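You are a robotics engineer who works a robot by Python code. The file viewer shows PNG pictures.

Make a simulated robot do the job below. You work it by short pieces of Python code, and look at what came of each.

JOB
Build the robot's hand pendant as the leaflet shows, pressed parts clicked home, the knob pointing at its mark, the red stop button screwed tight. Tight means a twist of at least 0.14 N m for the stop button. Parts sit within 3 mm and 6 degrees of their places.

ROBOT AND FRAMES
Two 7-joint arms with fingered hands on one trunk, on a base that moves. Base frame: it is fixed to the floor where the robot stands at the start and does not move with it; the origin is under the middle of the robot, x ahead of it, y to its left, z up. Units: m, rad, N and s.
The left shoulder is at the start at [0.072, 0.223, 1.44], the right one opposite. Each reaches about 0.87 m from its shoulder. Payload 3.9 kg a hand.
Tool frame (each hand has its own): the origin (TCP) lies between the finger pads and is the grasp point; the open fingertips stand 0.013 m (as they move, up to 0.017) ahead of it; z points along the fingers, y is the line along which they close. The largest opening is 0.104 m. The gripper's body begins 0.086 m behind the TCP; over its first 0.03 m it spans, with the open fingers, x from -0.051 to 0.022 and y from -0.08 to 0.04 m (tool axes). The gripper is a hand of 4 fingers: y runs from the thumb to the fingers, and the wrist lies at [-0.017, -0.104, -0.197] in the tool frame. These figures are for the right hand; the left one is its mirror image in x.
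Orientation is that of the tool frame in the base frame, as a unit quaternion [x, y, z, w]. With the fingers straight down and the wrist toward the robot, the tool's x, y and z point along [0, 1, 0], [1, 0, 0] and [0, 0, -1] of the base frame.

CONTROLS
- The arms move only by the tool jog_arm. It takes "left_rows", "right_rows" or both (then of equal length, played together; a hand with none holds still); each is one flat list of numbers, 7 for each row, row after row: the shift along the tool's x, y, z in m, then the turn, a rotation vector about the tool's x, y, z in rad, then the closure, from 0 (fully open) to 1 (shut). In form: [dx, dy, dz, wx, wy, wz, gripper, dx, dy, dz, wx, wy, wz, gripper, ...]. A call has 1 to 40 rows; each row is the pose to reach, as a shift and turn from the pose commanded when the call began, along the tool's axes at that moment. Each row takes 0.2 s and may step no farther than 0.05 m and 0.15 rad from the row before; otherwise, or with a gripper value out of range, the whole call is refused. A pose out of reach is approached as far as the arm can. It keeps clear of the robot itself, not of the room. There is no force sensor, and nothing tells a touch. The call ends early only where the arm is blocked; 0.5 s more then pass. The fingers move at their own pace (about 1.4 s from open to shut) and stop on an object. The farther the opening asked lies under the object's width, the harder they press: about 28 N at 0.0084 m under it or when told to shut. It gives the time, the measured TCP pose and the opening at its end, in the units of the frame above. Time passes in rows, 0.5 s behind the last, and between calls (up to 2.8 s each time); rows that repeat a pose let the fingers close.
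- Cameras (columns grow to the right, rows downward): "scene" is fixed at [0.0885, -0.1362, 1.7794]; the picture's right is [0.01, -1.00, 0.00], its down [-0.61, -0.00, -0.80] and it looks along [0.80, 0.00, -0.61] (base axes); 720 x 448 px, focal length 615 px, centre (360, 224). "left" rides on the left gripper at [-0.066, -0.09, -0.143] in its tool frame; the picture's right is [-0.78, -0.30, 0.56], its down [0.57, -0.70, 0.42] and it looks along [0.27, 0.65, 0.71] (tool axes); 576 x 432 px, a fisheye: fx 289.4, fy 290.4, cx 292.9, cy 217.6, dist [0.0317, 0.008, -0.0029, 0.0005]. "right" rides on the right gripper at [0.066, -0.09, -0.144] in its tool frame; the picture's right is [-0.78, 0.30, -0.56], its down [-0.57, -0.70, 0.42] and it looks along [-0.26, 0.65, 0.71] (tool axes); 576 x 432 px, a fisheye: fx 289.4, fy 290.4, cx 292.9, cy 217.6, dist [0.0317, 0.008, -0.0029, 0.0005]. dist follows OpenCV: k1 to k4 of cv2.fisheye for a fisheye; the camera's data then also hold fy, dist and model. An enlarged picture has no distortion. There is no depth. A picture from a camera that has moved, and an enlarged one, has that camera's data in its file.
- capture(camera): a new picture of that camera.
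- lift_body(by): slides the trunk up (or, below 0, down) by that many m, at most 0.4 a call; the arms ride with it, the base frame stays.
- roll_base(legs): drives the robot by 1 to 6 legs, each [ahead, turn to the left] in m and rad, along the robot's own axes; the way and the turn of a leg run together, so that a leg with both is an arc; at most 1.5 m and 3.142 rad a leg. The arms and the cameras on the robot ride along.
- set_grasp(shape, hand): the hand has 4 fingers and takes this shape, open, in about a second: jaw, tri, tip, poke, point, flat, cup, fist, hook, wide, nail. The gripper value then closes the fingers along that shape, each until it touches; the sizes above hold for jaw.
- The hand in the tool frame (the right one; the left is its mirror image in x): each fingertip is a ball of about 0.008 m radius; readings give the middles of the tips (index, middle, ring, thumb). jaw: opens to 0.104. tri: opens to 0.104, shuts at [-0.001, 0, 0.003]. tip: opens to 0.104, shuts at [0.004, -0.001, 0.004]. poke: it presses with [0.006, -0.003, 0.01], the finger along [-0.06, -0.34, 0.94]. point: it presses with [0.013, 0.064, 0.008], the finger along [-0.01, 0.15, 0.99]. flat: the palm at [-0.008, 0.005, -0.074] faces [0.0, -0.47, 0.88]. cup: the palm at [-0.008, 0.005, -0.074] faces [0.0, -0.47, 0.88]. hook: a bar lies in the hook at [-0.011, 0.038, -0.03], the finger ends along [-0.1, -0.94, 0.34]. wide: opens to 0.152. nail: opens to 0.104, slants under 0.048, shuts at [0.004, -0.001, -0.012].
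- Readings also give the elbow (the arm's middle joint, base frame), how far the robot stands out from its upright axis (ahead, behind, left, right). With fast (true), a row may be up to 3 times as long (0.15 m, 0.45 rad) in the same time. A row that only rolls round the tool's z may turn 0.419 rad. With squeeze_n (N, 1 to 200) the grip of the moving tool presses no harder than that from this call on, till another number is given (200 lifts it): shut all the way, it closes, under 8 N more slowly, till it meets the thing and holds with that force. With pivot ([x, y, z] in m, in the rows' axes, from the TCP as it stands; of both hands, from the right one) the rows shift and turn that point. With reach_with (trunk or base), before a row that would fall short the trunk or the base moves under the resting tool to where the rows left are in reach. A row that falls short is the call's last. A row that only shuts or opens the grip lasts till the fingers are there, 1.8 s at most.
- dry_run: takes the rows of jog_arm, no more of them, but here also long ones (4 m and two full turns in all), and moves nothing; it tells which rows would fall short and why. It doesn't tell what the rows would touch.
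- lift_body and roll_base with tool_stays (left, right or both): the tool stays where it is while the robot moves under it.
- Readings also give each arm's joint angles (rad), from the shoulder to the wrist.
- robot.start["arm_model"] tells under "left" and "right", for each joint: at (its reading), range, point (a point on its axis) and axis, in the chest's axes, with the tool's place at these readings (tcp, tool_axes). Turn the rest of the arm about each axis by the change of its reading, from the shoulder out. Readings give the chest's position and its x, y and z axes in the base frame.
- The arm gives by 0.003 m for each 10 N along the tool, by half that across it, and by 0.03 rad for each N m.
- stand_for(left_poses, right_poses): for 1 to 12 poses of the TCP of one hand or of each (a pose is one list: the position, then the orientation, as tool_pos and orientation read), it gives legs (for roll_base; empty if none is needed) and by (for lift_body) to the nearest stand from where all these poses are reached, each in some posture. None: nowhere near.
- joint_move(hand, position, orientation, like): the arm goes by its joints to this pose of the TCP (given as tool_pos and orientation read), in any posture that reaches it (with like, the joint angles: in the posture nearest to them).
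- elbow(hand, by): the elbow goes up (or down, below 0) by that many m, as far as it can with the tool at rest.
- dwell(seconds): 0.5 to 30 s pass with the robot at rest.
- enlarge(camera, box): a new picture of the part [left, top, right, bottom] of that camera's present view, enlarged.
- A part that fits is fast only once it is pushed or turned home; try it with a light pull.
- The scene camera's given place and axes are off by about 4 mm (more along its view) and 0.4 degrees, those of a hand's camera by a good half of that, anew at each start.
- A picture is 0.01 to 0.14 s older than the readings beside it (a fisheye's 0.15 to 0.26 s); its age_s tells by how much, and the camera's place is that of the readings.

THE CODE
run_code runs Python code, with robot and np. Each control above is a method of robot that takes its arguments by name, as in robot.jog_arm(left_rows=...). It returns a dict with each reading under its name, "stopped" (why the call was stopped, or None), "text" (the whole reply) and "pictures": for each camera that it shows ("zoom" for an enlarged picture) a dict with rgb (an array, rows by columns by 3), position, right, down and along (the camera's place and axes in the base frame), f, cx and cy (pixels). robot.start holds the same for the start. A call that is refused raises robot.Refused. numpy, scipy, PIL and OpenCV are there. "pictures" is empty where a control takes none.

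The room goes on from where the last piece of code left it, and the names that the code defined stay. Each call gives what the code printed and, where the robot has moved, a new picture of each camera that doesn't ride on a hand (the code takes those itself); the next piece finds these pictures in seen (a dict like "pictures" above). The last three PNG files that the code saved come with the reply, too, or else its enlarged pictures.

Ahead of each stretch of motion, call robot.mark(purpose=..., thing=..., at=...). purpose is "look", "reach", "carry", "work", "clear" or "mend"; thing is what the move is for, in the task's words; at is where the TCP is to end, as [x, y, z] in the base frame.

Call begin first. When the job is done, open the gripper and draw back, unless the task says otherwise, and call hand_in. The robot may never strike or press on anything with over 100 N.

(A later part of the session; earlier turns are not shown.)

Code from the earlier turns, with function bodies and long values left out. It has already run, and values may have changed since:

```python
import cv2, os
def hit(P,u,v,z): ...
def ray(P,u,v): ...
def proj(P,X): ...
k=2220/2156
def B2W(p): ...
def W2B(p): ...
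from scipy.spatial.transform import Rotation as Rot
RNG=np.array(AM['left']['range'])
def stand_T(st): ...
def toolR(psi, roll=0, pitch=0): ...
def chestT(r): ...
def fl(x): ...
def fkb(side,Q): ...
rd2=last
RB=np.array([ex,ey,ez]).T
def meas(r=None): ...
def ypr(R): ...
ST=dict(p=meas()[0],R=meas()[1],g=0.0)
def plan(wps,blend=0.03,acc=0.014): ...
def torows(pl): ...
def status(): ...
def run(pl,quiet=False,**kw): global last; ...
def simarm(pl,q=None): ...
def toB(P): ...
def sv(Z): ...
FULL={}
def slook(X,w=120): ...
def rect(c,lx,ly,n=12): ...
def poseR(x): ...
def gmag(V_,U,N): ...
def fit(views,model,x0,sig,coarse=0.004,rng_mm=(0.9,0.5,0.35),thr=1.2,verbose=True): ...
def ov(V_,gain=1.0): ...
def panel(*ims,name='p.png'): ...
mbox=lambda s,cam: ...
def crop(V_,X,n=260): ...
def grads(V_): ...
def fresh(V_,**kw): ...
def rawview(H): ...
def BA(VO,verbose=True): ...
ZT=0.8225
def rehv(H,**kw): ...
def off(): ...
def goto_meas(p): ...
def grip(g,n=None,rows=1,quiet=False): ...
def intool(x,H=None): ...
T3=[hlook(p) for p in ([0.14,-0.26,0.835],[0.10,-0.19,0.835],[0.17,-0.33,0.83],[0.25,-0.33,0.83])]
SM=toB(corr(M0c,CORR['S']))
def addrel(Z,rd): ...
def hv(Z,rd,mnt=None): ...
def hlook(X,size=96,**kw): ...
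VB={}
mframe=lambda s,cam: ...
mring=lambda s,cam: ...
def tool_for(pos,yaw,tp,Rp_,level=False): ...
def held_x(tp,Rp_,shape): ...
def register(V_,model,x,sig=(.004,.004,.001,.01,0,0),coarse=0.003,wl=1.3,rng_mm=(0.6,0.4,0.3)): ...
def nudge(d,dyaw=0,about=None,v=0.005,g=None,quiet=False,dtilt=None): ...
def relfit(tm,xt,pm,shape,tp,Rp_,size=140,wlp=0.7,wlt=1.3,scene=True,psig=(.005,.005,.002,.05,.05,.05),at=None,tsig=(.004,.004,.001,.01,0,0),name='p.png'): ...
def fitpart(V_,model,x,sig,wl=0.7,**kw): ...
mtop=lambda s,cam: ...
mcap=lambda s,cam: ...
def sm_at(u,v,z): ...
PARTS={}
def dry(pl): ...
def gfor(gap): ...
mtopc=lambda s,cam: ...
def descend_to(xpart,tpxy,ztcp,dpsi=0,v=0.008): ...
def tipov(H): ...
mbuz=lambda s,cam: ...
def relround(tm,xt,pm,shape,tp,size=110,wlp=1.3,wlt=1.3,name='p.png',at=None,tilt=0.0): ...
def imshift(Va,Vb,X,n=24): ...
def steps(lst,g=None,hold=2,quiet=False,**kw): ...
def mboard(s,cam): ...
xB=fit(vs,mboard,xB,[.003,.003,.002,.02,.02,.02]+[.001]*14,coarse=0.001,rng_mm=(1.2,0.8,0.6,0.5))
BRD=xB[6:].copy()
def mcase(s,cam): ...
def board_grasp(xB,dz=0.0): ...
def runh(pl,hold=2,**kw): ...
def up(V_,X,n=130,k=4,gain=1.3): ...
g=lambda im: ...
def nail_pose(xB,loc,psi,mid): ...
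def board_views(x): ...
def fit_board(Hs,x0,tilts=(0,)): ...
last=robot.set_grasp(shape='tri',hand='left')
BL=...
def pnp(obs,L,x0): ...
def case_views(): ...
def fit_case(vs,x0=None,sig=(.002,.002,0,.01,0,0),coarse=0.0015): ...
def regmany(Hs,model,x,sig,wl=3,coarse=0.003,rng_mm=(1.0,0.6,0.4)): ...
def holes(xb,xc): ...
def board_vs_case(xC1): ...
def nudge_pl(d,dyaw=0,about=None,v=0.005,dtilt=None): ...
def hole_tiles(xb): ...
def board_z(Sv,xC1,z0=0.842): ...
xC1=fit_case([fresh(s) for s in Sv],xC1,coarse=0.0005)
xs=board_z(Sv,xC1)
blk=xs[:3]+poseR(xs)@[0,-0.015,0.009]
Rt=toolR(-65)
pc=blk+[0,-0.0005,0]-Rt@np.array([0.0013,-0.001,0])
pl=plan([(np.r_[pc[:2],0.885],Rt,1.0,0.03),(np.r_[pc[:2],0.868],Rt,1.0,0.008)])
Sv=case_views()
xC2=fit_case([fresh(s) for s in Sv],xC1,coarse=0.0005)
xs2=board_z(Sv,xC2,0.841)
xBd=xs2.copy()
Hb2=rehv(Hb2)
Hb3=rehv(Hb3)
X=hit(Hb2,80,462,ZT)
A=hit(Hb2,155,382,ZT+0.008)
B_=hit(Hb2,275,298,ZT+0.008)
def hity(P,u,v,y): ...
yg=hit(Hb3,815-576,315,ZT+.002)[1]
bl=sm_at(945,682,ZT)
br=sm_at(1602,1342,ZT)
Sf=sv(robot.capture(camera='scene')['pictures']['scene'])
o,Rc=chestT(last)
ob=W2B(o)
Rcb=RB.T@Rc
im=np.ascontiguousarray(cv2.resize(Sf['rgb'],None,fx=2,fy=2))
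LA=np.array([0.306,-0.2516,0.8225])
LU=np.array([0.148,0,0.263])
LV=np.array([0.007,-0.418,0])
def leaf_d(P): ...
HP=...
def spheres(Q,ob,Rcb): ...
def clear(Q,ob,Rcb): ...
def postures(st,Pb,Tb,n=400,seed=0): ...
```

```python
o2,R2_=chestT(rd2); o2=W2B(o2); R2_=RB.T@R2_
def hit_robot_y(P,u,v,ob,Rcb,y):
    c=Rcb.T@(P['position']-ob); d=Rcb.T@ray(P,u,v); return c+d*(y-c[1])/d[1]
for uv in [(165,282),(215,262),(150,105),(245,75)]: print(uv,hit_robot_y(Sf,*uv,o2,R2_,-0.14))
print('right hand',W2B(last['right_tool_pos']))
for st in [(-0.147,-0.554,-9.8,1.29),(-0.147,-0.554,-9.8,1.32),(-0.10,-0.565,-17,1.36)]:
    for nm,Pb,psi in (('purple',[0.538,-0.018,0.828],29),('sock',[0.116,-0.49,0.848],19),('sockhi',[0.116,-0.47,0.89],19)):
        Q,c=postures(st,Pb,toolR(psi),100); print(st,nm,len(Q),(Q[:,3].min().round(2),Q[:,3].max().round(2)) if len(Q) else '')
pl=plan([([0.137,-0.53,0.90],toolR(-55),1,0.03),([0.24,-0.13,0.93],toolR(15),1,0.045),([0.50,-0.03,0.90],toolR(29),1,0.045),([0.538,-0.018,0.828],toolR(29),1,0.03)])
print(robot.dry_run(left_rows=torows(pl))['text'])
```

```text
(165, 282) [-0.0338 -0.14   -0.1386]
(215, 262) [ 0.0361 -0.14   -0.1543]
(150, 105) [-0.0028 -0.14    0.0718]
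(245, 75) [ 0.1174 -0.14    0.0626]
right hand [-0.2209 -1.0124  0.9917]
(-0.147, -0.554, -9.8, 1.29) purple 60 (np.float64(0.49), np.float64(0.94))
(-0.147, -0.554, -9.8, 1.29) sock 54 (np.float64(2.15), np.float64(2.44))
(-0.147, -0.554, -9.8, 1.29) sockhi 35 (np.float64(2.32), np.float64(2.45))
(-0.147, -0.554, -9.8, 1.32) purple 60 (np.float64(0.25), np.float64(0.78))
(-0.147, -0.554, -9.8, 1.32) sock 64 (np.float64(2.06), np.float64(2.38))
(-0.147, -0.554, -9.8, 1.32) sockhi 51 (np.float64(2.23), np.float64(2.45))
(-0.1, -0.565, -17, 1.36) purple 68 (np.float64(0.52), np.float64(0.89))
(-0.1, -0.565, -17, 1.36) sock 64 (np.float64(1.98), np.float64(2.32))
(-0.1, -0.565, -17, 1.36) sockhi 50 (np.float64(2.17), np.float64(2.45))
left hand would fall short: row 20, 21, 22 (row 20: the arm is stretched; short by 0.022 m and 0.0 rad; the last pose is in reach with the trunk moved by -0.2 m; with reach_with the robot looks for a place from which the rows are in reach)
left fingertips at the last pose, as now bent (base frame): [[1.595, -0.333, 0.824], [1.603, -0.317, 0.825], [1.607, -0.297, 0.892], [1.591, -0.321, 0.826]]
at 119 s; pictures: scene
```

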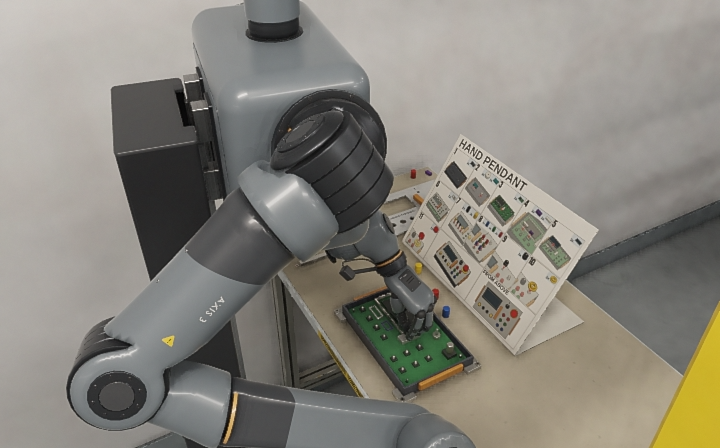

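```python
xp=PARTS['purple'].copy(); xp[:2]+=[0.004,0.0]; xp[6:]=[0.0098,0.0198,0.008]
Rt=toolR(10.2+19); MIDN=np.array([-0.0035,-0.0005,0])
pt=np.r_[xp[:2],0.855]-Rt@MIDN
robot.mark(purpose='reach',thing='purple connector',at=fl(B2W([pt[0],pt[1],0.829])))
p=ST['p']
pl=plan([(np.r_[p[:2],0.885],ST['R'],1,0.02),([0.15,-0.47,0.92],toolR(-45),0.7,0.04),([0.25,-0.13,0.95],toolR(15),0.3,0.045),(pt+[0,0,0.13],Rt,0.0,0.045)],blend=0.06)
sm=simarm(pl); print(len(pl),sm[-1],max(s[1] for s in sm)); d=dry(pl); print(d)
o,Rc=chestT(last); print(np.min(clear(np.array([s[0] for s in sm]),W2B(o),RB.T@Rc),1))
assert d.startswith('every'); run(pl)
last=robot.set_grasp(shape='nail',hand='left'); ST['g']=0.0
grip(0.8,10,quiet=True)
def lift(by,**kw):
    global last
    z0=meas()[0]; last=robot.lift_body(by=by,**kw)
    if last['stopped']: print('!!',last['text'][:300])
    if not kw: ST['p']=ST['p']+[0,0,by]
    status()
lift(-0.13)
```

```text
22 (array([ 0.6203,  1.1787, -1.2055,  0.959 ,  0.9557, -0.46  ,  1.0906]), np.float64(4.7689184710858084e-08), array([ 0.1372, -0.1306,  1.3479])) 1.1799604371294206e-07
every row is in reach
[0.0881 0.0083]
t 124.5 stop None | meas [538.  -20.7 985.7] [29.3  0.   0. ] | cmd [537.3 -18.8 985. ] [29.2  0.   0. ] | gap 0.0988 | elbow [ 0.14  -0.133  1.348] chest z 1.4391 
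  q [0.607, 1.171, -1.176, 0.956, 0.944, -0.468, 1.084] tips [[-11.9, 59.4, 3.5], [11.6, 60.8, 4.3], [30.1, -6.4, -54.3], [-0.6, -59.0, 0.6]]
t 129.9 stop None | meas [539.4 -20.1 855.4] [29.3 -0.1 -0.1] | cmd [537.3 -18.8 855. ] [29.2  0.   0. ] | gap 0.0214 | elbow [ 0.139 -0.131  1.222] chest z 1.3113 
  q [0.616, 1.176, -1.201, 0.96, 0.946, -0.457, 1.101] tips [[-9.6, 16.8, -12.6], [11.2, -4.1, -45.1], [30.1, -6.4, -54.3], [-1.3, -19.6, -12.7]]
at 130 s; pictures: scene
```

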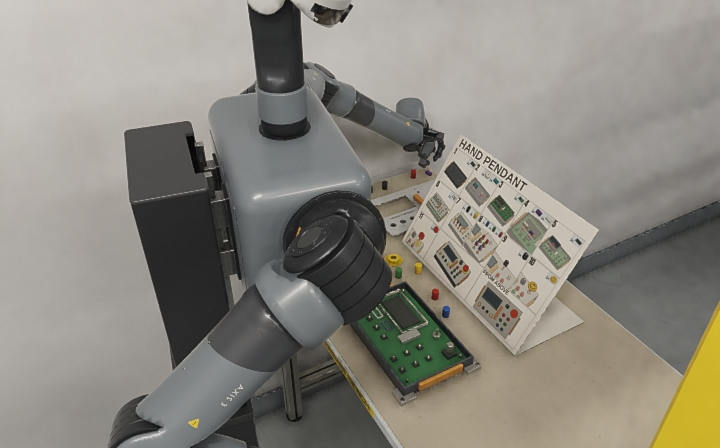

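```python
Hp=hlook(xp[:3]+[0,0,0.004],90)
xp2=fitpart(Hp,mbox,xp,[.005,.005,0,.1,0,0,.0005,.0005,.001],coarse=0.006); print(intool(xp2)[0]*1000)
panel(ov(Hp),tipov(Hp),FULL['F']['rgb'])
```

```text
fit [539.02 -21.7  822.5 ] deg [10.17  0.    0.  ] shape [ 9.84 19.69  7.08] ['59/72 0.02mm']
[-1.1676 -1.1974 32.8991]
at 130 s; pictures: p.png
```

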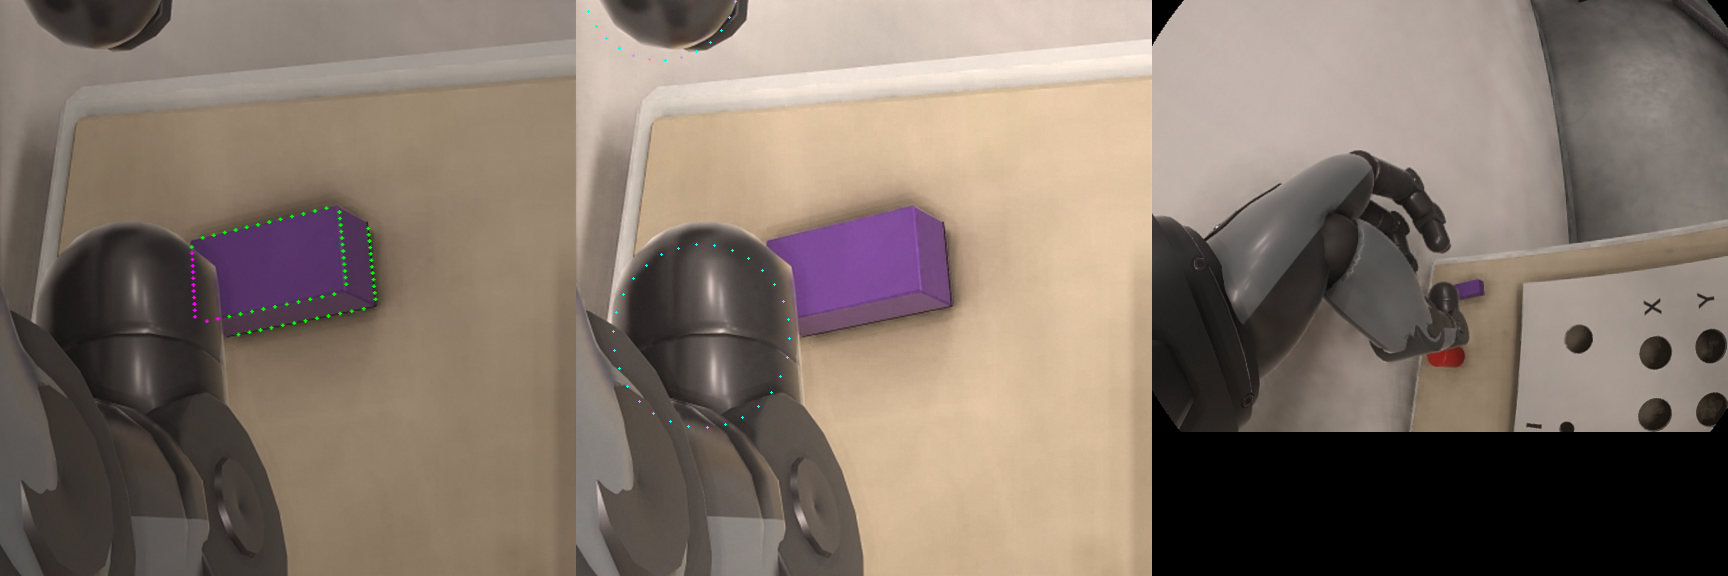

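```python
PUR=[0.00984,0.0197,0.0071]
xp2=fitpart(Hp,mbox,[*xp2[:2],ZT+0.001,*xp2[3:6],*PUR],[.005,.005,0,.1,0,0],coarse=0.002)
run(descend_to(xp2,(-0.0042,-0.001),0.8228))
grip(1.0,5,rows=2)
Hp=hlook(xp2[:3]+[0,0,0.004],90); panel(tipov(Hp),slook(xp2[:3],60))
```

```text
fit [538.76 -22.24 823.5 ] deg [10.19  0.    0.  ] shape [ 9.84 19.7   7.1 ] ['59/72 0.03mm']
t 131.2 stop None | meas [536.7 -19.3 823.3] [29.3  0.   0. ] | cmd [535.5 -16.8 822.4] [29.2  0.   0. ] | gap 0.0214 | elbow [ 0.147 -0.151  1.197] chest z 1.3113 
  q [0.618, 1.065, -1.216, 0.799, 0.981, -0.398, 1.038] tips [[-9.6, 16.8, -12.6], [11.2, -4.1, -45.1], [30.1, -6.4, -54.3], [-1.3, -19.6, -12.7]]
t 133.1 stop None | meas [536.6 -19.2 823.2] [29.3  0.   0. ] | cmd [535.5 -16.8 822.4] [29.2  0.   0. ] | gap 0.0024 | elbow [ 0.147 -0.151  1.197] chest z 1.3113 
  q [0.616, 1.065, -1.215, 0.801, 0.979, -0.398, 1.04] tips [[-7.8, 5.8, -10.5], [10.3, -3.3, -53.5], [30.4, -5.9, -60.8], [-0.7, -13.9, -12.9]]
at 133 s; pictures: scene, p.png
```

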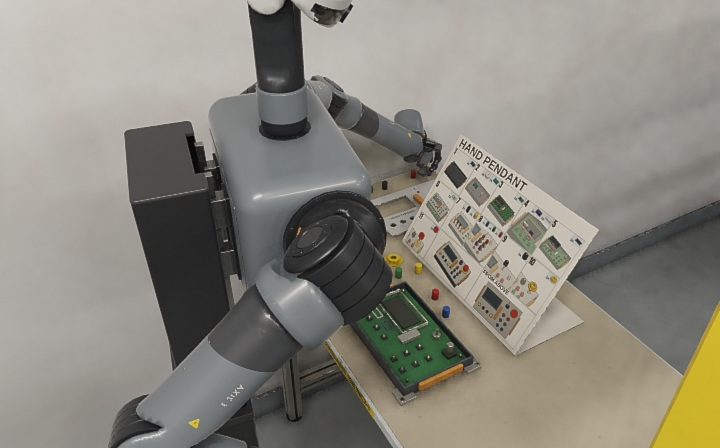

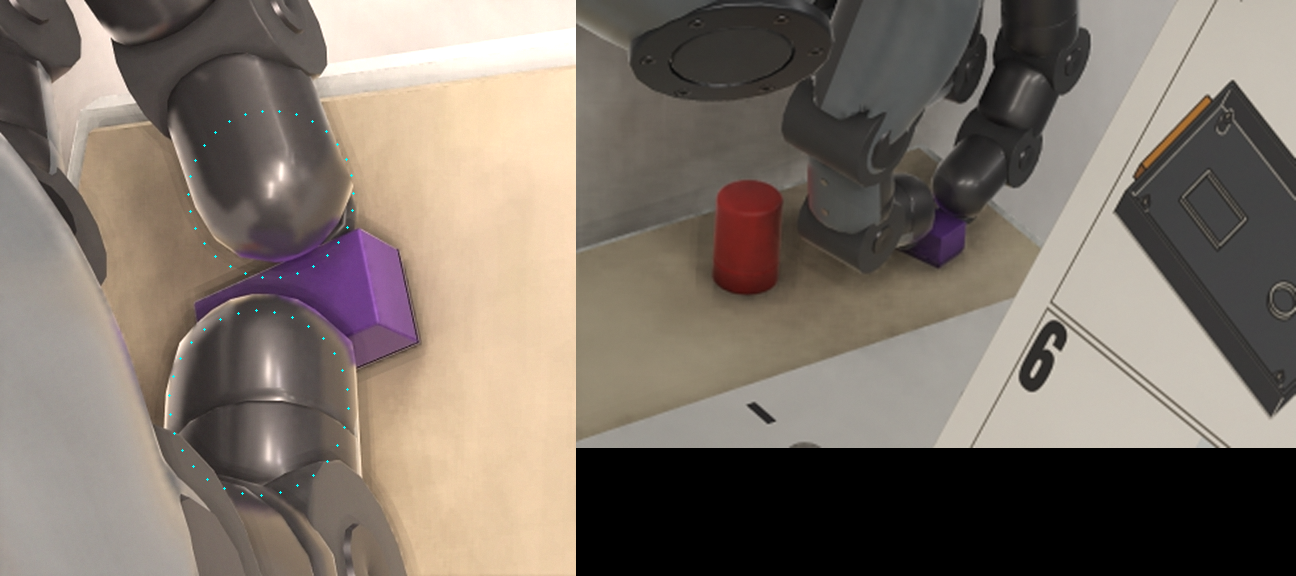

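```python
SOCK=dict(purple=np.array([-0.0217,0.0351,0.0020]),white=np.array([-0.0217,0.0798,0.0020]))
robot.mark(purpose='carry',thing='purple connector into its socket on the board',at=fl(B2W(xBd[:3]+SOCK['purple'])))
steps([[0,0,z] for z in (2,7,15,23,30)],hold=0,quiet=True)
lift(0.13)
p,R=meas(); x0=np.r_[p+R@np.array([-0.004,-0.003,0.0]),np.radians(20),0,0,PUR]
Hp=hlook(x0[:3]+[0,0,0.004],70); panel(Hp); print(x0)
```

```text
t 136.7 stop None | meas [539.  -17.7 982.1] [29.3  0.   0. ] | cmd [535.5 -16.8 982.4] [29.2  0.   0. ] | gap 0.0024 | elbow [ 0.138 -0.132  1.346] chest z 1.4383 
  q [0.614, 1.175, -1.204, 0.955, 0.949, -0.452, 1.098] tips [[-7.8, 5.8, -10.5], [10.1, -2.9, -55.1], [30.1, -6.4, -62.1], [-0.7, -13.9, -12.9]]
[ 0.5384 -0.0227  0.9821  0.3491  0.      0.      0.0098  0.0197  0.0071]
at 137 s; pictures: scene, p.png
```

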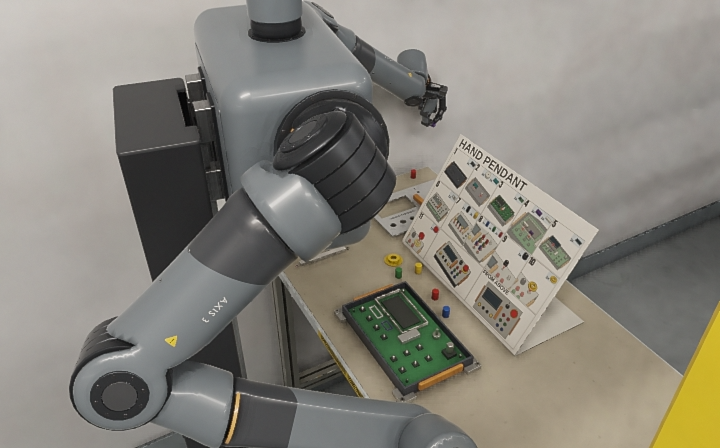

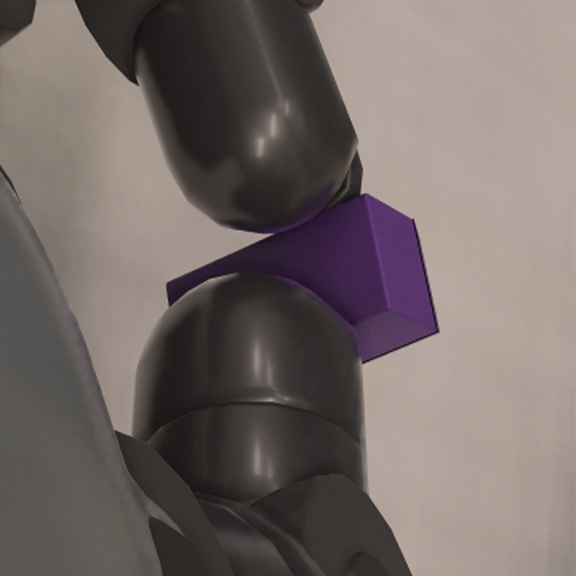

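```python
def boxL(s): return {a+b+c:(sx*s[0]*500,sy*s[1]*500,sz*s[2]*1000) for a,sx in(('F',1),('N',-1)) for b,sy in(('L',1),('R',-1)) for c,sz in(('t',1),('b',0))}
x1=pnp([(Hp,dict(FRt=(366,194),NRt=(388,309),FLt=(167,284),FRb=(413,219),NRb=(437,330)))],boxL(PUR),x0)
xp3=fitpart(Hp,mbox,x1,[.003,.003,.002,.1,.1,.1],coarse=0); tp,Rp_=intool(xp3); print(tp*1000)
# sockets: sizes from the close hand view of the board
T3r=[rehv(t) for t in T3[:2]]; xt=fit([fresh(t) for t in T3r],mboard,xB,[.004,.004,.003,.02,.02,.02]+[0]*14,coarse=0.004,rng_mm=(1.5,1,0.5,0.3))
def msock(s,cam):
    E=[]
    for cy,ly in((s[0],s[1]),(s[2],s[3])): E+=rect([s[4],cy,s[7]],s[5],ly,10)+rect([s[4],cy,s[7]],s[5]+2*s[6],ly+2*s[6],10)
    return E
SK=np.array([.0351,.0207,.0798,.0327,-.0217,.0106,.002,.002])
vs=[fresh(VB['Lp']),fresh(VB['Rp']),fresh(VB['Sp'])]
xk=fit(vs,msock,np.r_[xB[:6],SK],[0]*6+[.001]*8,coarse=0,rng_mm=(0.8,0.5,0.4))
v2=fresh(T3r[1]); xk2=fit([v2],msock,np.r_[xt[:6],xk[6:]],[.001,.001,.001,0,0,0,0,.001,0,.001,0,.001,.001,0],coarse=0.001,rng_mm=(0.6,0.4,0.3))
panel(Hp,v2,cv2.resize(ov(vs[0])[540:700,120:440],None,fx=2,fy=2))
```

```text
pnp [536.9 -22.7 981.1] [18.72 -0.85 -0.71] 2.0
fit [536.16 -24.72 983.87] deg [18.65 -2.41 -1.16] shape [ 9.84 19.7   7.1 ] ['42/72 0.05mm']
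[-4.7057 -5.9371 -1.7746]
fit [ 125.38 -256.98  826.87] deg [-0.48  2.84  0.34] shape [141.46 231.16  61.75 105.73   3.02  23.93  54.71  62.57 114.4    7.11 -15.11  43.79  18.01   9.05] ['54/304 0.05mm', '22/304 0.04mm']
fit [ 124.91 -255.8   828.6 ] deg [-0.45  2.74  0.03] shape [ 34.59  20.57  79.56  32.62 -22.08  10.61   2.12   2.69] ['160/160 0.18mm', '140/160 0.10mm', '139/160 0.14mm']
fit [ 125.51 -256.24  826.94] deg [-0.48  2.84  0.34] shape [ 34.59  20.49  79.56  32.81 -22.08  10.87   1.98   2.69] ['130/160 0.09mm']
at 137 s; pictures: p.png
```

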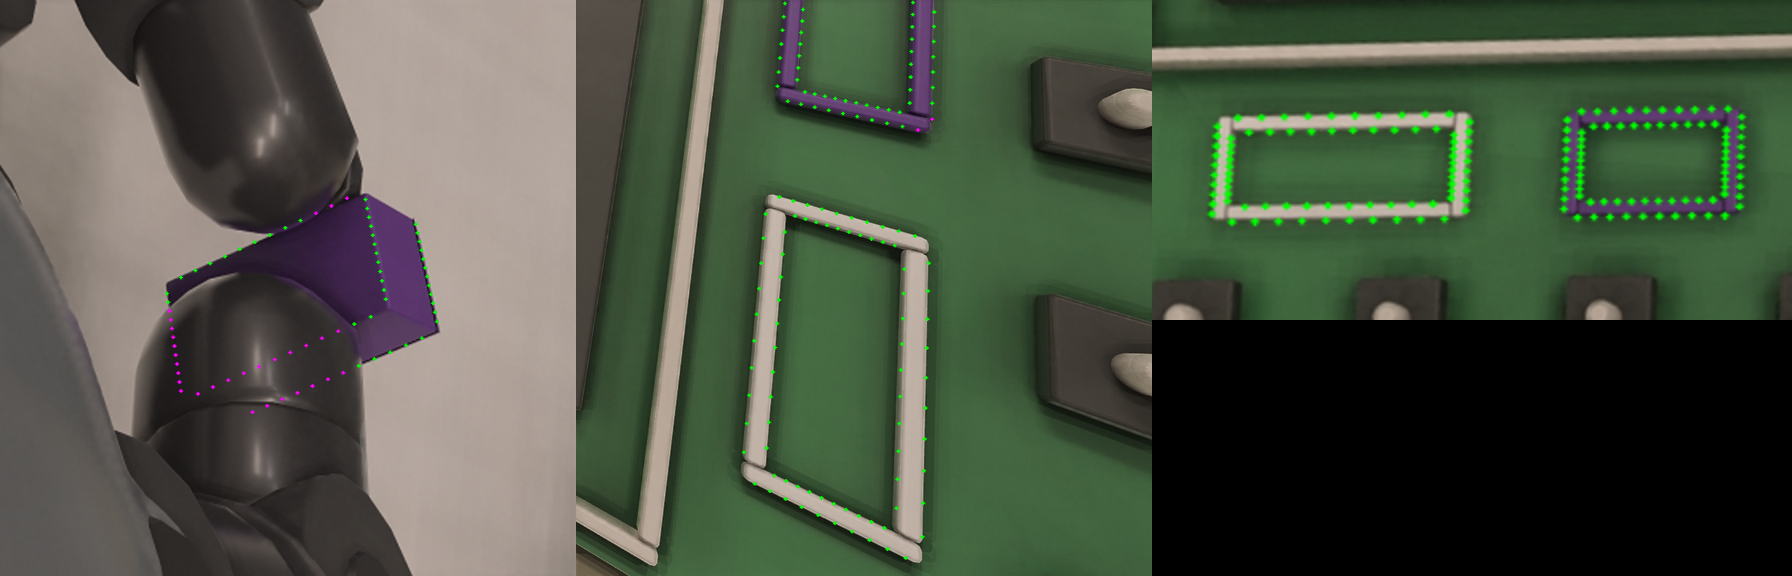

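```python
SK=np.array([.0346,.0206,.0796,.0327,-.0221,.0107,.002,.0025])
x2=xp3.copy(); d=xp3[:3]-Hp['position']; x2[:3]+=d/d[2]*(0.9823-xp3[2])
xp3=fitpart(fresh(Hp),mbox,x2,[.003,.003,0,.1,.03,.03],coarse=0); tp,Rp_=intool(xp3); print(tp*1000)
def sock_pose(xBd,name):
    R=poseR(xBd); l=np.array([SK[4],SK[0] if name=='purple' else SK[2],SK[7]])
    return np.r_[xBd[:3]+R@l,xBd[3],0,0,SK[5],SK[1] if name=='purple' else SK[3],SK[6]]
Sv=case_views(); xBd=fit(Sv,mboard,np.r_[xBd[:2],0.8411,xBd[3],0,0,BRD],[.002,.002,0,.01,0,0]+[0]*14,coarse=0.001,rng_mm=(1,0.6,0.4))
xk=fit([fresh(Sv[0])],msock,np.r_[xBd[:6],SK],[.001,.001,0,0,0,0]+[0]*8,coarse=0,rng_mm=(0.8,0.5,0.4))
xt=sock_pose(xBd,'purple')
OFFC=np.array([0.0003,-0.0015,-0.001])
pt,Rt=tool_for(xt[:3]+OFFC+[0,0,0.006],xt[3],tp,Rp_); print(pt,ypr(Rt))
pl=plan([([0.25,-0.12,0.95],toolR(22),1,0.045),(pt+[0.01,0.03,0.055],Rt,1,0.045),(pt+[0,0,0.02],Rt,1,0.025),(pt,Rt,1,0.008)],blend=0.06)
sm=simarm(pl); print(len(pl),sm[-1],max(s[1] for s in sm)); d=dry(pl); print(d)
assert d.startswith('every'); runh(pl)
```

```text
fit [536.8  -23.69 982.3 ] deg [18.35 -2.61 -2.03] shape [ 9.84 19.7   7.1 ] ['43/72 0.08mm']
[-4.1259 -4.8733 -0.2   ]
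fit [ 138.39 -527.24  841.1 ] deg [0.13 0.   0.  ] shape [141.46 231.16  61.75 105.73   3.02  23.93  54.71  62.57 114.4    7.11 -15.11  43.79  18.01   9.05] ['227/304 0.13mm', '132/304 0.09mm']
fit [ 138.49 -527.21  841.1 ] deg [0.13 0.   0.  ] shape [ 34.6  20.6  79.6  32.7 -22.1  10.7   2.    2.5] ['140/160 0.15mm']
[ 0.1205 -0.4892  0.8484] [11.1309  0.      0.    ]
22 (array([-0.2099,  0.6341, -1.2758,  1.7604, -0.7103, -1.2391,  1.9278]), np.float64(1.1075300764481803e-09), array([-0.0678, -0.1933,  1.1931])) 1.0591654313037146e-07
every row is in reach
t 141.5 stop None | meas [ 121.7 -490.8  849.3] [11.5 -0.1  0.1] | cmd [ 120.5 -489.2  848.4] [11.1  0.   0. ] | gap 0.0026 | elbow [-0.068 -0.196  1.192] chest z 1.4384 
  q [-0.208, 0.623, -1.271, 1.758, -0.703, -1.243, 1.92] tips [[-7.8, 5.8, -10.5], [10.1, -2.9, -55.1], [30.1, -6.4, -62.1], [-0.7, -13.9, -12.9]]
at 142 s; pictures: scene, 368_zoom.png, 369_zoom.png
```

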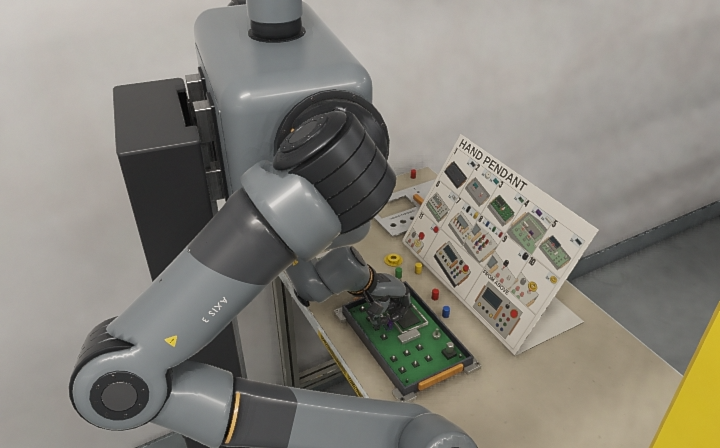

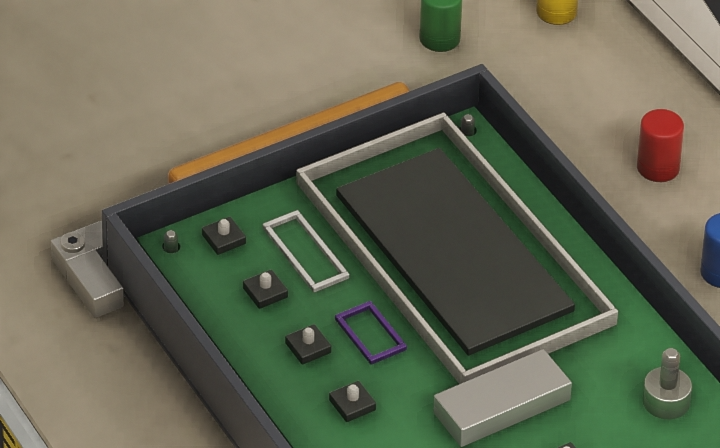

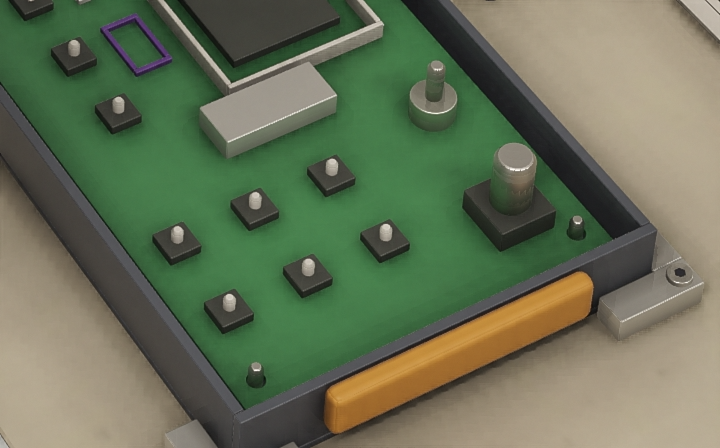

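```python
def mboard2(s,cam):
    E=mboard(BRD,cam)+msock(SK,cam)
    for n in('s1','s2','s3','s4','xL','xR','yL','yR','zL','zR'): E+=rect([BL[n][0]/1000,BL[n][1]/1000,s[1]],s[0],s[0],5)
    return E
SW=np.array([0.0125,0.0035])
vs=[fresh(VB['Lp']),fresh(VB['Rp']),fresh(VB['Sp'])]
SW=fit(vs,mboard2,np.r_[xB[:6],SW],[0]*6+[.001,.001],coarse=0,rng_mm=(0.8,0.5,0.4))[6:]
def conn_rel(name,shape,wlp=0.7,zsig=0.001):
    x0=held_x(tp,Rp_,shape); xt=sock_pose(xBd,name); xb_=np.r_[xBd[:6],SW]
    Hs=[hlook(x0[:3],80),hlook(xt[:3]+[-0.01,-0.035,0],110)]
    Hr,T=regmany(Hs,mboard2,xb_,(.003,.003,.001,.004,.003,.003),wl=1.3,coarse=0.004,rng_mm=(1.0,0.6,0.4,0.3))
    Sr,_=regmany([slook(xt[:3])],mboard2,xb_,(.001,.001,0,.002,0,0),wl=1.3,coarse=0.001)
    H,S=Hr[0],Sr[0]; x0=T(x0)
    a=fitpart(H,mbox,x0,[.003,.003,0,.05,.03,.03],wl=wlp,coarse=0.002)
    b=fitpart(S,mbox,a,[.003,.003,0,0,0,0],wl=wlp,coarse=0.001,rng_mm=(0.8,0.5))
    da=a[:3]-H['position']; db=b[:3]-S['position']; da/=da[2]; db/=db[2]
    t=-((a-b)[:3]@(da-db))/((da-db)@(da-db))
    print('rel hand',((a[:3]-xt[:3])*1000).round(2),'yaw',np.degrees(a[3]-xt[3]).round(2),'scene',((b[:3]-xt[:3])*1000).round(2),'stereo',((a[:3]+t*da-xt[:3])*1000).round(2),'slope',da.round(2))
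    c=crop(S,x0[:3],150); im=cv2.resize(c['rgb'],None,fx=3.84,fy=3.84,interpolation=cv2.INTER_CUBIC)
    panel(H,Hr[1],g(im)); return a,xt
a,xt=conn_rel('purple',PUR)
```

```text
fit [ 124.91 -255.8   828.6 ] deg [-0.45  2.74  0.03] shape [12.16  3.83] ['617/664 0.18mm', '579/664 0.12mm', '561/664 0.14mm']
fit [ 139.86 -528.54  839.36] deg [ 0.12 -0.02  0.08] shape [12.16  3.83] ['58/664 0.08mm', '68/664 0.08mm']
fit [ 138.42 -527.23  841.1 ] deg [0.14 0.   0.  ] shape [12.16  3.83] ['357/664 0.19mm']
fit [ 117.06 -494.24  851.23] deg [1.59 0.01 0.16] shape [ 9.84 19.7   7.1 ] ['46/72 0.06mm']
fit [ 117.17 -494.73  851.23] deg [1.59 0.01 0.16] shape [ 9.84 19.7   7.1 ] ['38/72 0.22mm']
rel hand [ 0.85 -1.54  7.63] yaw 1.45 scene [ 0.95 -2.04  7.63] stereo [ 1.82 -0.44  5.67] slope [-0.49 -0.57  1.  ]
at 142 s; pictures: p.png
```

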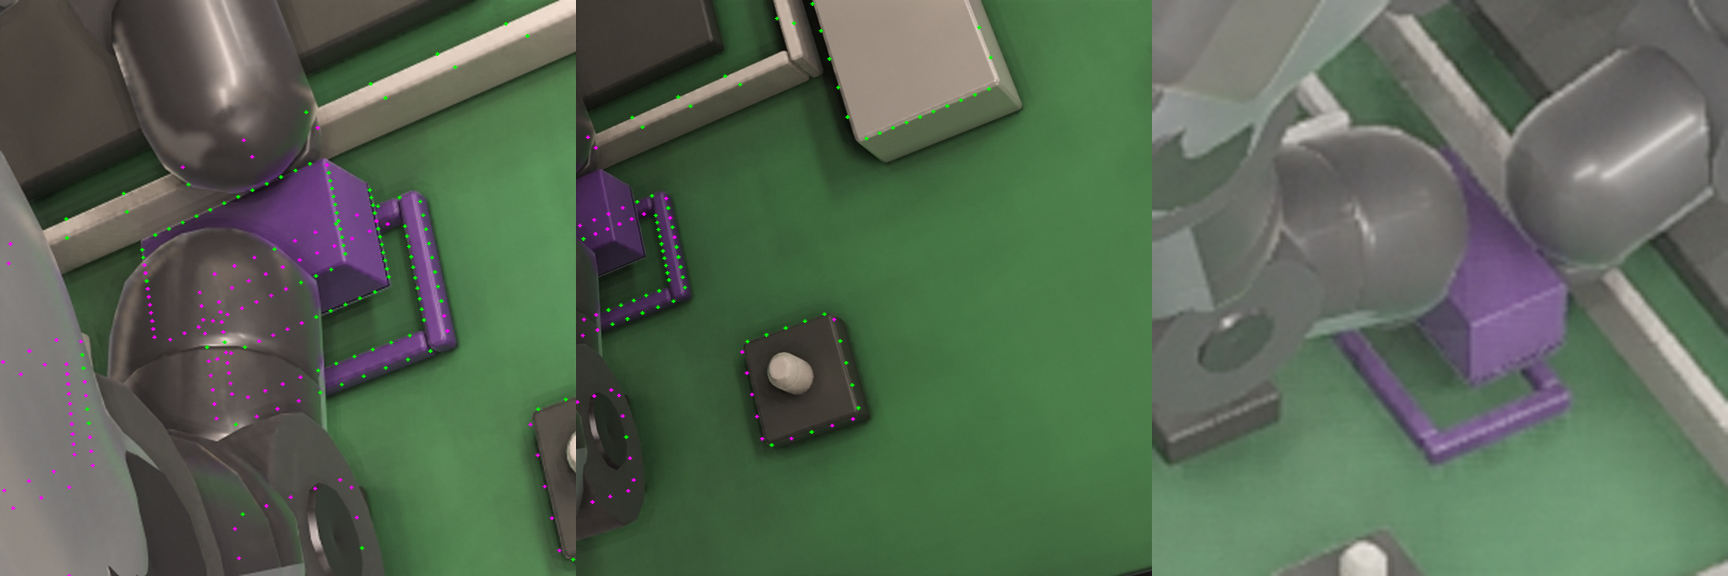

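```python
runh(nudge_pl([-1.3,1.0,-4.2],-1.45,tp,0.003))
tp[2]+=0.0008
a,xt=conn_rel('purple',PUR)
```

```text
t 142.6 stop None | meas [ 121.4 -490.5  844.9] [9.6 0.  0. ] | cmd [ 119.3 -488.3  844.2] [9.7 0.  0. ] | gap 0.0026 | elbow [-0.066 -0.191  1.193] chest z 1.4384 
  q [-0.202, 0.634, -1.278, 1.747, -0.71, -1.216, 1.916] tips [[-7.8, 5.8, -10.5], [10.1, -2.9, -55.1], [30.1, -6.4, -62.1], [-0.7, -13.9, -12.9]]
fit [ 141.05 -527.68  838.92] deg [ 0.06  0.32 -0.13] shape [12.16  3.83] ['61/664 0.09mm', '66/664 0.08mm']
fit [ 138.97 -527.07  841.1 ] deg [-0.02  0.    0.  ] shape [12.16  3.83] ['353/664 0.19mm']
fit [ 115.83 -493.27  846.36] deg [-0.71 -0.8   0.38] shape [ 9.84 19.7   7.1 ] ['42/72 0.06mm']
fit [ 115.88 -493.88  846.36] deg [-0.71 -0.8   0.38] shape [ 9.84 19.7   7.1 ] ['44/72 0.14mm']
rel hand [-0.38 -0.58  2.76] yaw -0.84 scene [-0.33 -1.18  2.76] stereo [0.75 0.65 0.5 ] slope [-0.5  -0.54  1.  ]
at 143 s; pictures: scene, p.png
```

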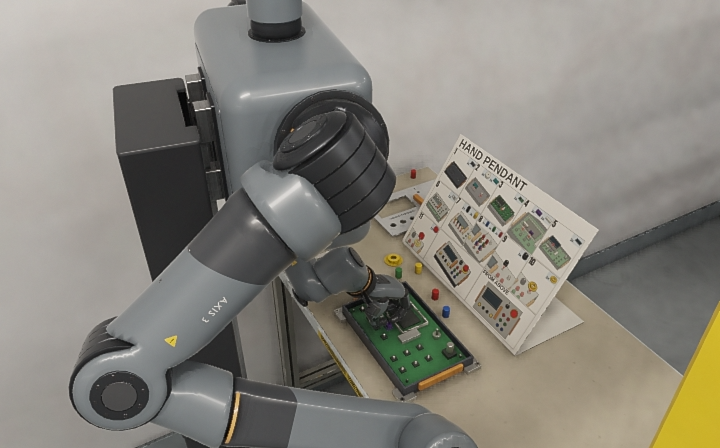

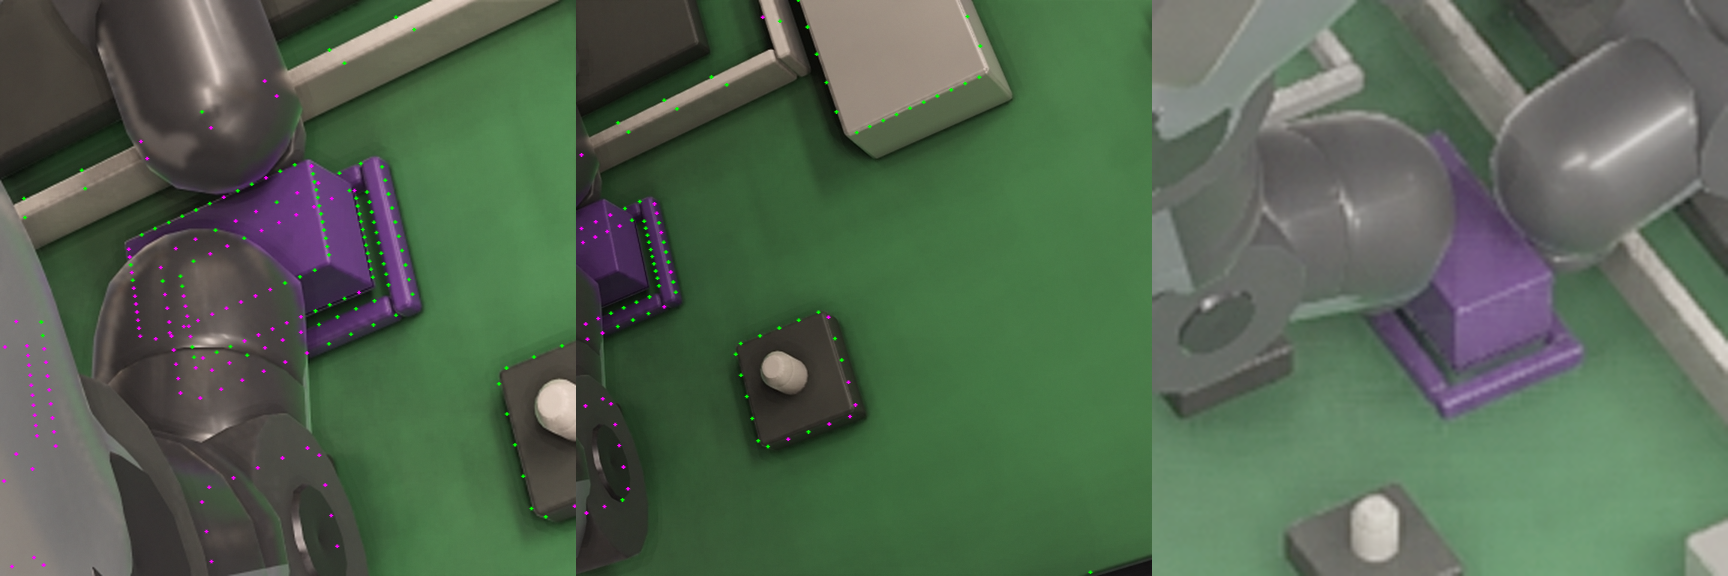

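```python
pl=nudge_pl([-0.2,-0.1,-1.0],0.4,tp,0.003); p_,R_,_=pl[-1]
runh(pl+[(p_-[0,0,z],R_,1) for z in (0.0012,0.0024)])
a,xt=conn_rel('purple',PUR)
```

```text
t 143.7 stop None | meas [ 121.8 -490.1  843.6] [10.2  0.   0. ] | cmd [ 119.1 -488.4  840.8] [10.1  0.   0. ] | gap 0.0027 | elbow [-0.068 -0.194  1.191] chest z 1.4385 
  q [-0.204, 0.627, -1.276, 1.737, -0.714, -1.216, 1.925] tips [[-8.7, 5.7, -11.9], [11.2, -1.7, -55.6], [29.6, -5.1, -62.7], [-0.7, -13.9, -12.9]]
fit [ 140.97 -527.7   839.31] deg [ 0.09  0.25 -0.14] shape [12.16  3.83] ['57/664 0.09mm', '59/664 0.07mm']
fit [ 138.99 -527.13  841.1 ] deg [0.01 0.   0.  ] shape [12.16  3.83] ['337/664 0.19mm']
fit [ 115.83 -493.09  844.7 ] deg [-0.1   0.06  0.3 ] shape [ 9.84 19.7   7.1 ] ['45/72 0.04mm']
fit [ 115.64 -494.08  844.7 ] deg [-0.1   0.06  0.3 ] shape [ 9.84 19.7   7.1 ] ['39/72 0.18mm']
rel hand [-0.38 -0.39  1.1 ] yaw -0.24 scene [-0.58 -1.39  1.1 ] stereo [ 1.56  1.74 -2.78] slope [-0.5  -0.55  1.  ]
at 144 s; pictures: scene, p.png
```

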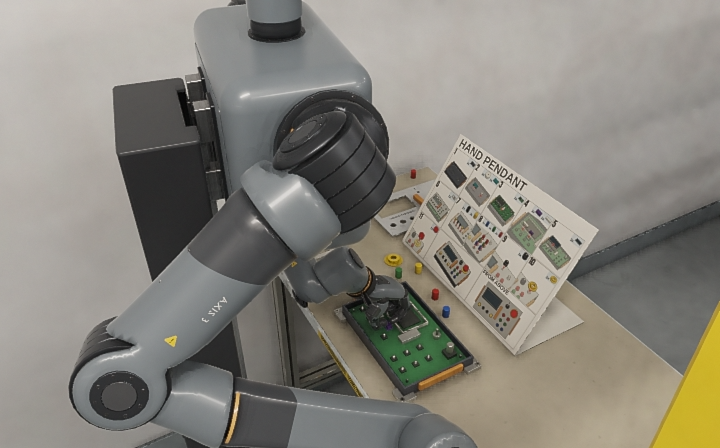

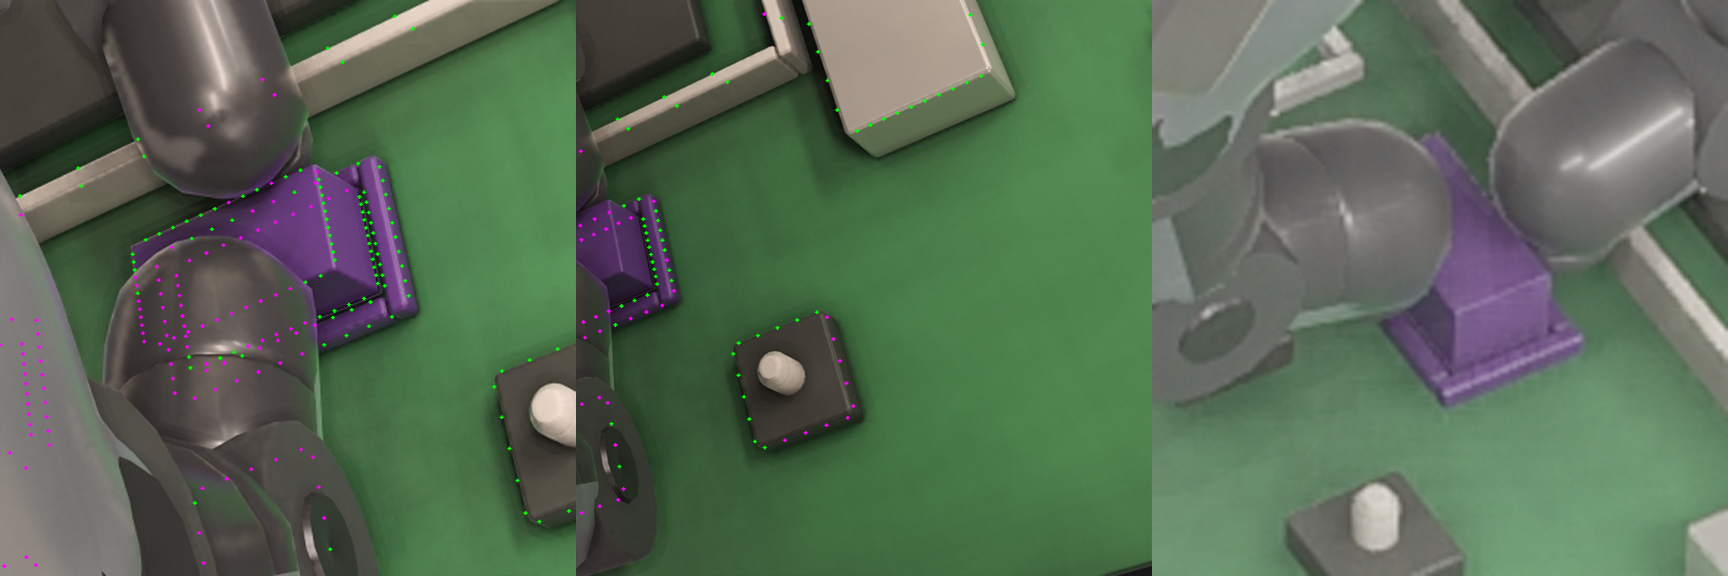

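```python
p=ST['p'].copy()+[0,0,0.0015]; R=ST['R']
robot.mark(purpose='work',thing='press the purple connector home',at=fl(B2W(p+[0,0,0.004])))
runh([(p,R,1.0),(p,R,0.9),(p+[0,0,0.004],R,0.9),(p+[0,0,0.010],R,0.9),(p+[0,0,0.016],R,0.9)],hold=2)
def seated(name,shape,wlp=0.7,z0=-0.001):
    xt=sock_pose(xBd,name); xb_=np.r_[xBd[:6],SW]
    Hs=[hlook(xt[:3]+[0,0,0.003],80),hlook(xt[:3]+[-0.01,-0.035,0],110)]
    Hr,T=regmany(Hs,mboard2,xb_,(.003,.003,.001,.004,.003,.003),wl=1.3,coarse=0.004,rng_mm=(1.0,0.6,0.4,0.3))
    S=regmany([slook(xt[:3])],mboard2,xb_,(.001,.001,0,.002,0,0),wl=1.3,coarse=0.001)[0][0]
    x0=np.r_[xt[:2],xt[2]+z0,xt[3],0,0,shape]
    for V_ in (Hr[0],S):
        a=fitpart(V_,mtop,x0,[.0003,.0003,.003,.03,.03,.03],wl=wlp,coarse=0,rng_mm=(2,1,0.6,0.4)); print('   top over board',round((a[2]+shape[2]-xBd[2])*1000,2),((a[:2]-xt[:2])*1000).round(2))
    c=crop(S,x0[:3],150); im=cv2.resize(c['rgb'],None,fx=3.84,fy=3.84,interpolation=cv2.INTER_CUBIC)
    panel(Hr[0],g(im))
seated('purple',PUR)
```

```text
t 145.8 stop None | meas [ 122.  -489.6  859. ] [10.2  0.   0.1] | cmd [ 119.1 -488.4  858.3] [10.1  0.   0. ] | gap 0.0108 | elbow [-0.072 -0.189  1.198] chest z 1.4384 
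  q [-0.218, 0.646, -1.265, 1.801, -0.705, -1.243, 1.89] tips [[-7.8, 12.2, -12.4], [10.8, -2.4, -44.8], [30.1, -7.5, -53.9], [-0.7, -13.9, -12.9]]
fit [ 140.83 -527.03  839.09] deg [-0.03  0.29  0.06] shape [12.16  3.83] ['72/664 0.10mm', '81/664 0.10mm']
fit [ 138.98 -527.11  841.1 ] deg [0.01 0.   0.  ] shape [12.16  3.83] ['375/664 0.20mm']
fit [ 116.25 -492.76  844.12] deg [-0.16  0.16 -0.59] shape [ 9.84 19.7   7.1 ] ['29/48 0.02mm']
   top over board 10.12 [ 0.04 -0.06]
fit [ 116.59 -492.92  843.25] deg [-0.69 -1.25 -0.63] shape [ 9.84 19.7   7.1 ] ['40/48 0.16mm']
   top over board 9.25 [ 0.38 -0.23]
at 146 s; pictures: scene, p.png
```

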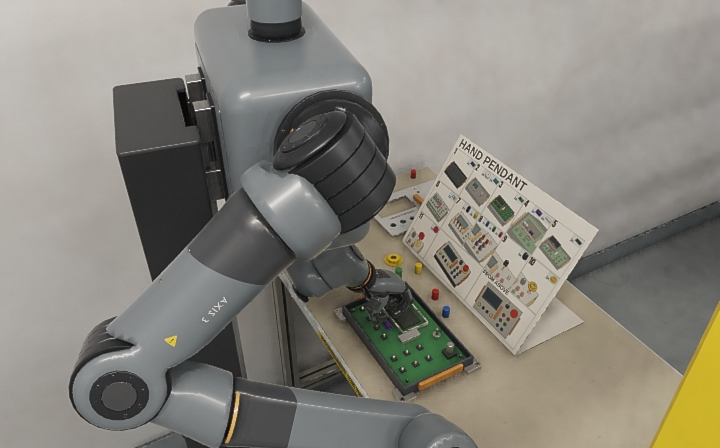

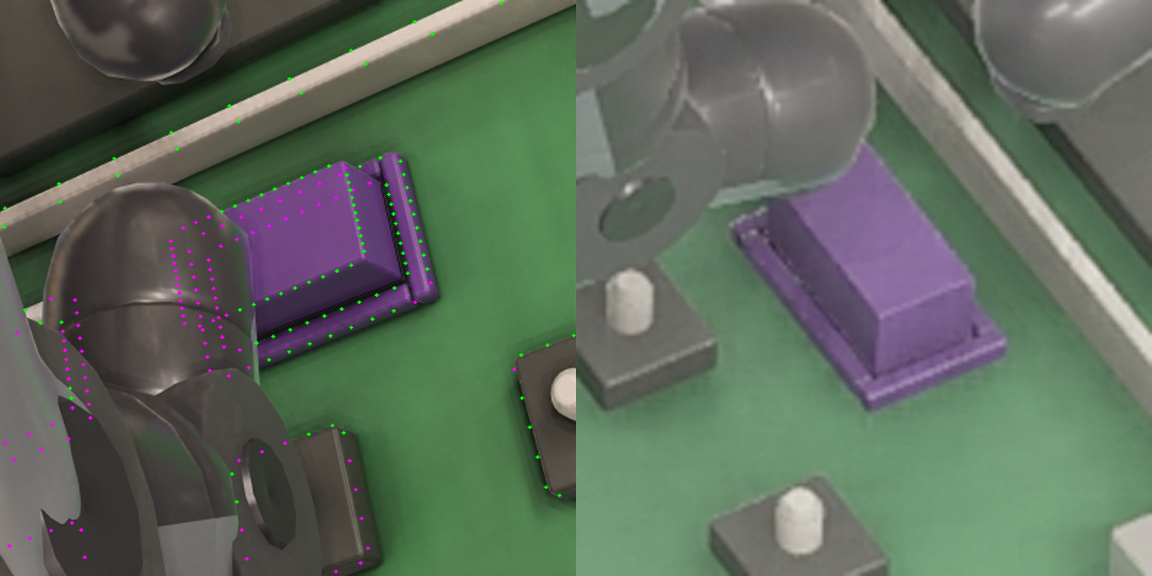

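```python
steps([[0,0,7],[0,0,15],[0,0,20]],hold=0,quiet=True)
last=robot.set_grasp(shape='poke',hand='left'); ST['g']=0.0; status()
p,R=meas(); Hq=hlook(p+R@np.array([-0.006,-0.003,0.012]),110); panel(tipov(Hq),slook(p,80))
```

```text
t 148.5 stop None | meas [ 122.2 -490.6  879.2] [10.2  0.   0.1] | cmd [ 119.1 -488.4  878.3] [10.1  0.   0. ] | gap 0.0 | elbow [-0.07  -0.185  1.202] chest z 1.4382 
  q [-0.222, 0.674, -1.269, 1.881, -0.695, -1.288, 1.859] tips [[-6.5, -7.8, 0.8], [11.2, -2.7, -39.4], [29.5, -6.8, -48.9], [-18.2, 2.3, -34.3]]
at 148 s; pictures: scene, p.png
```

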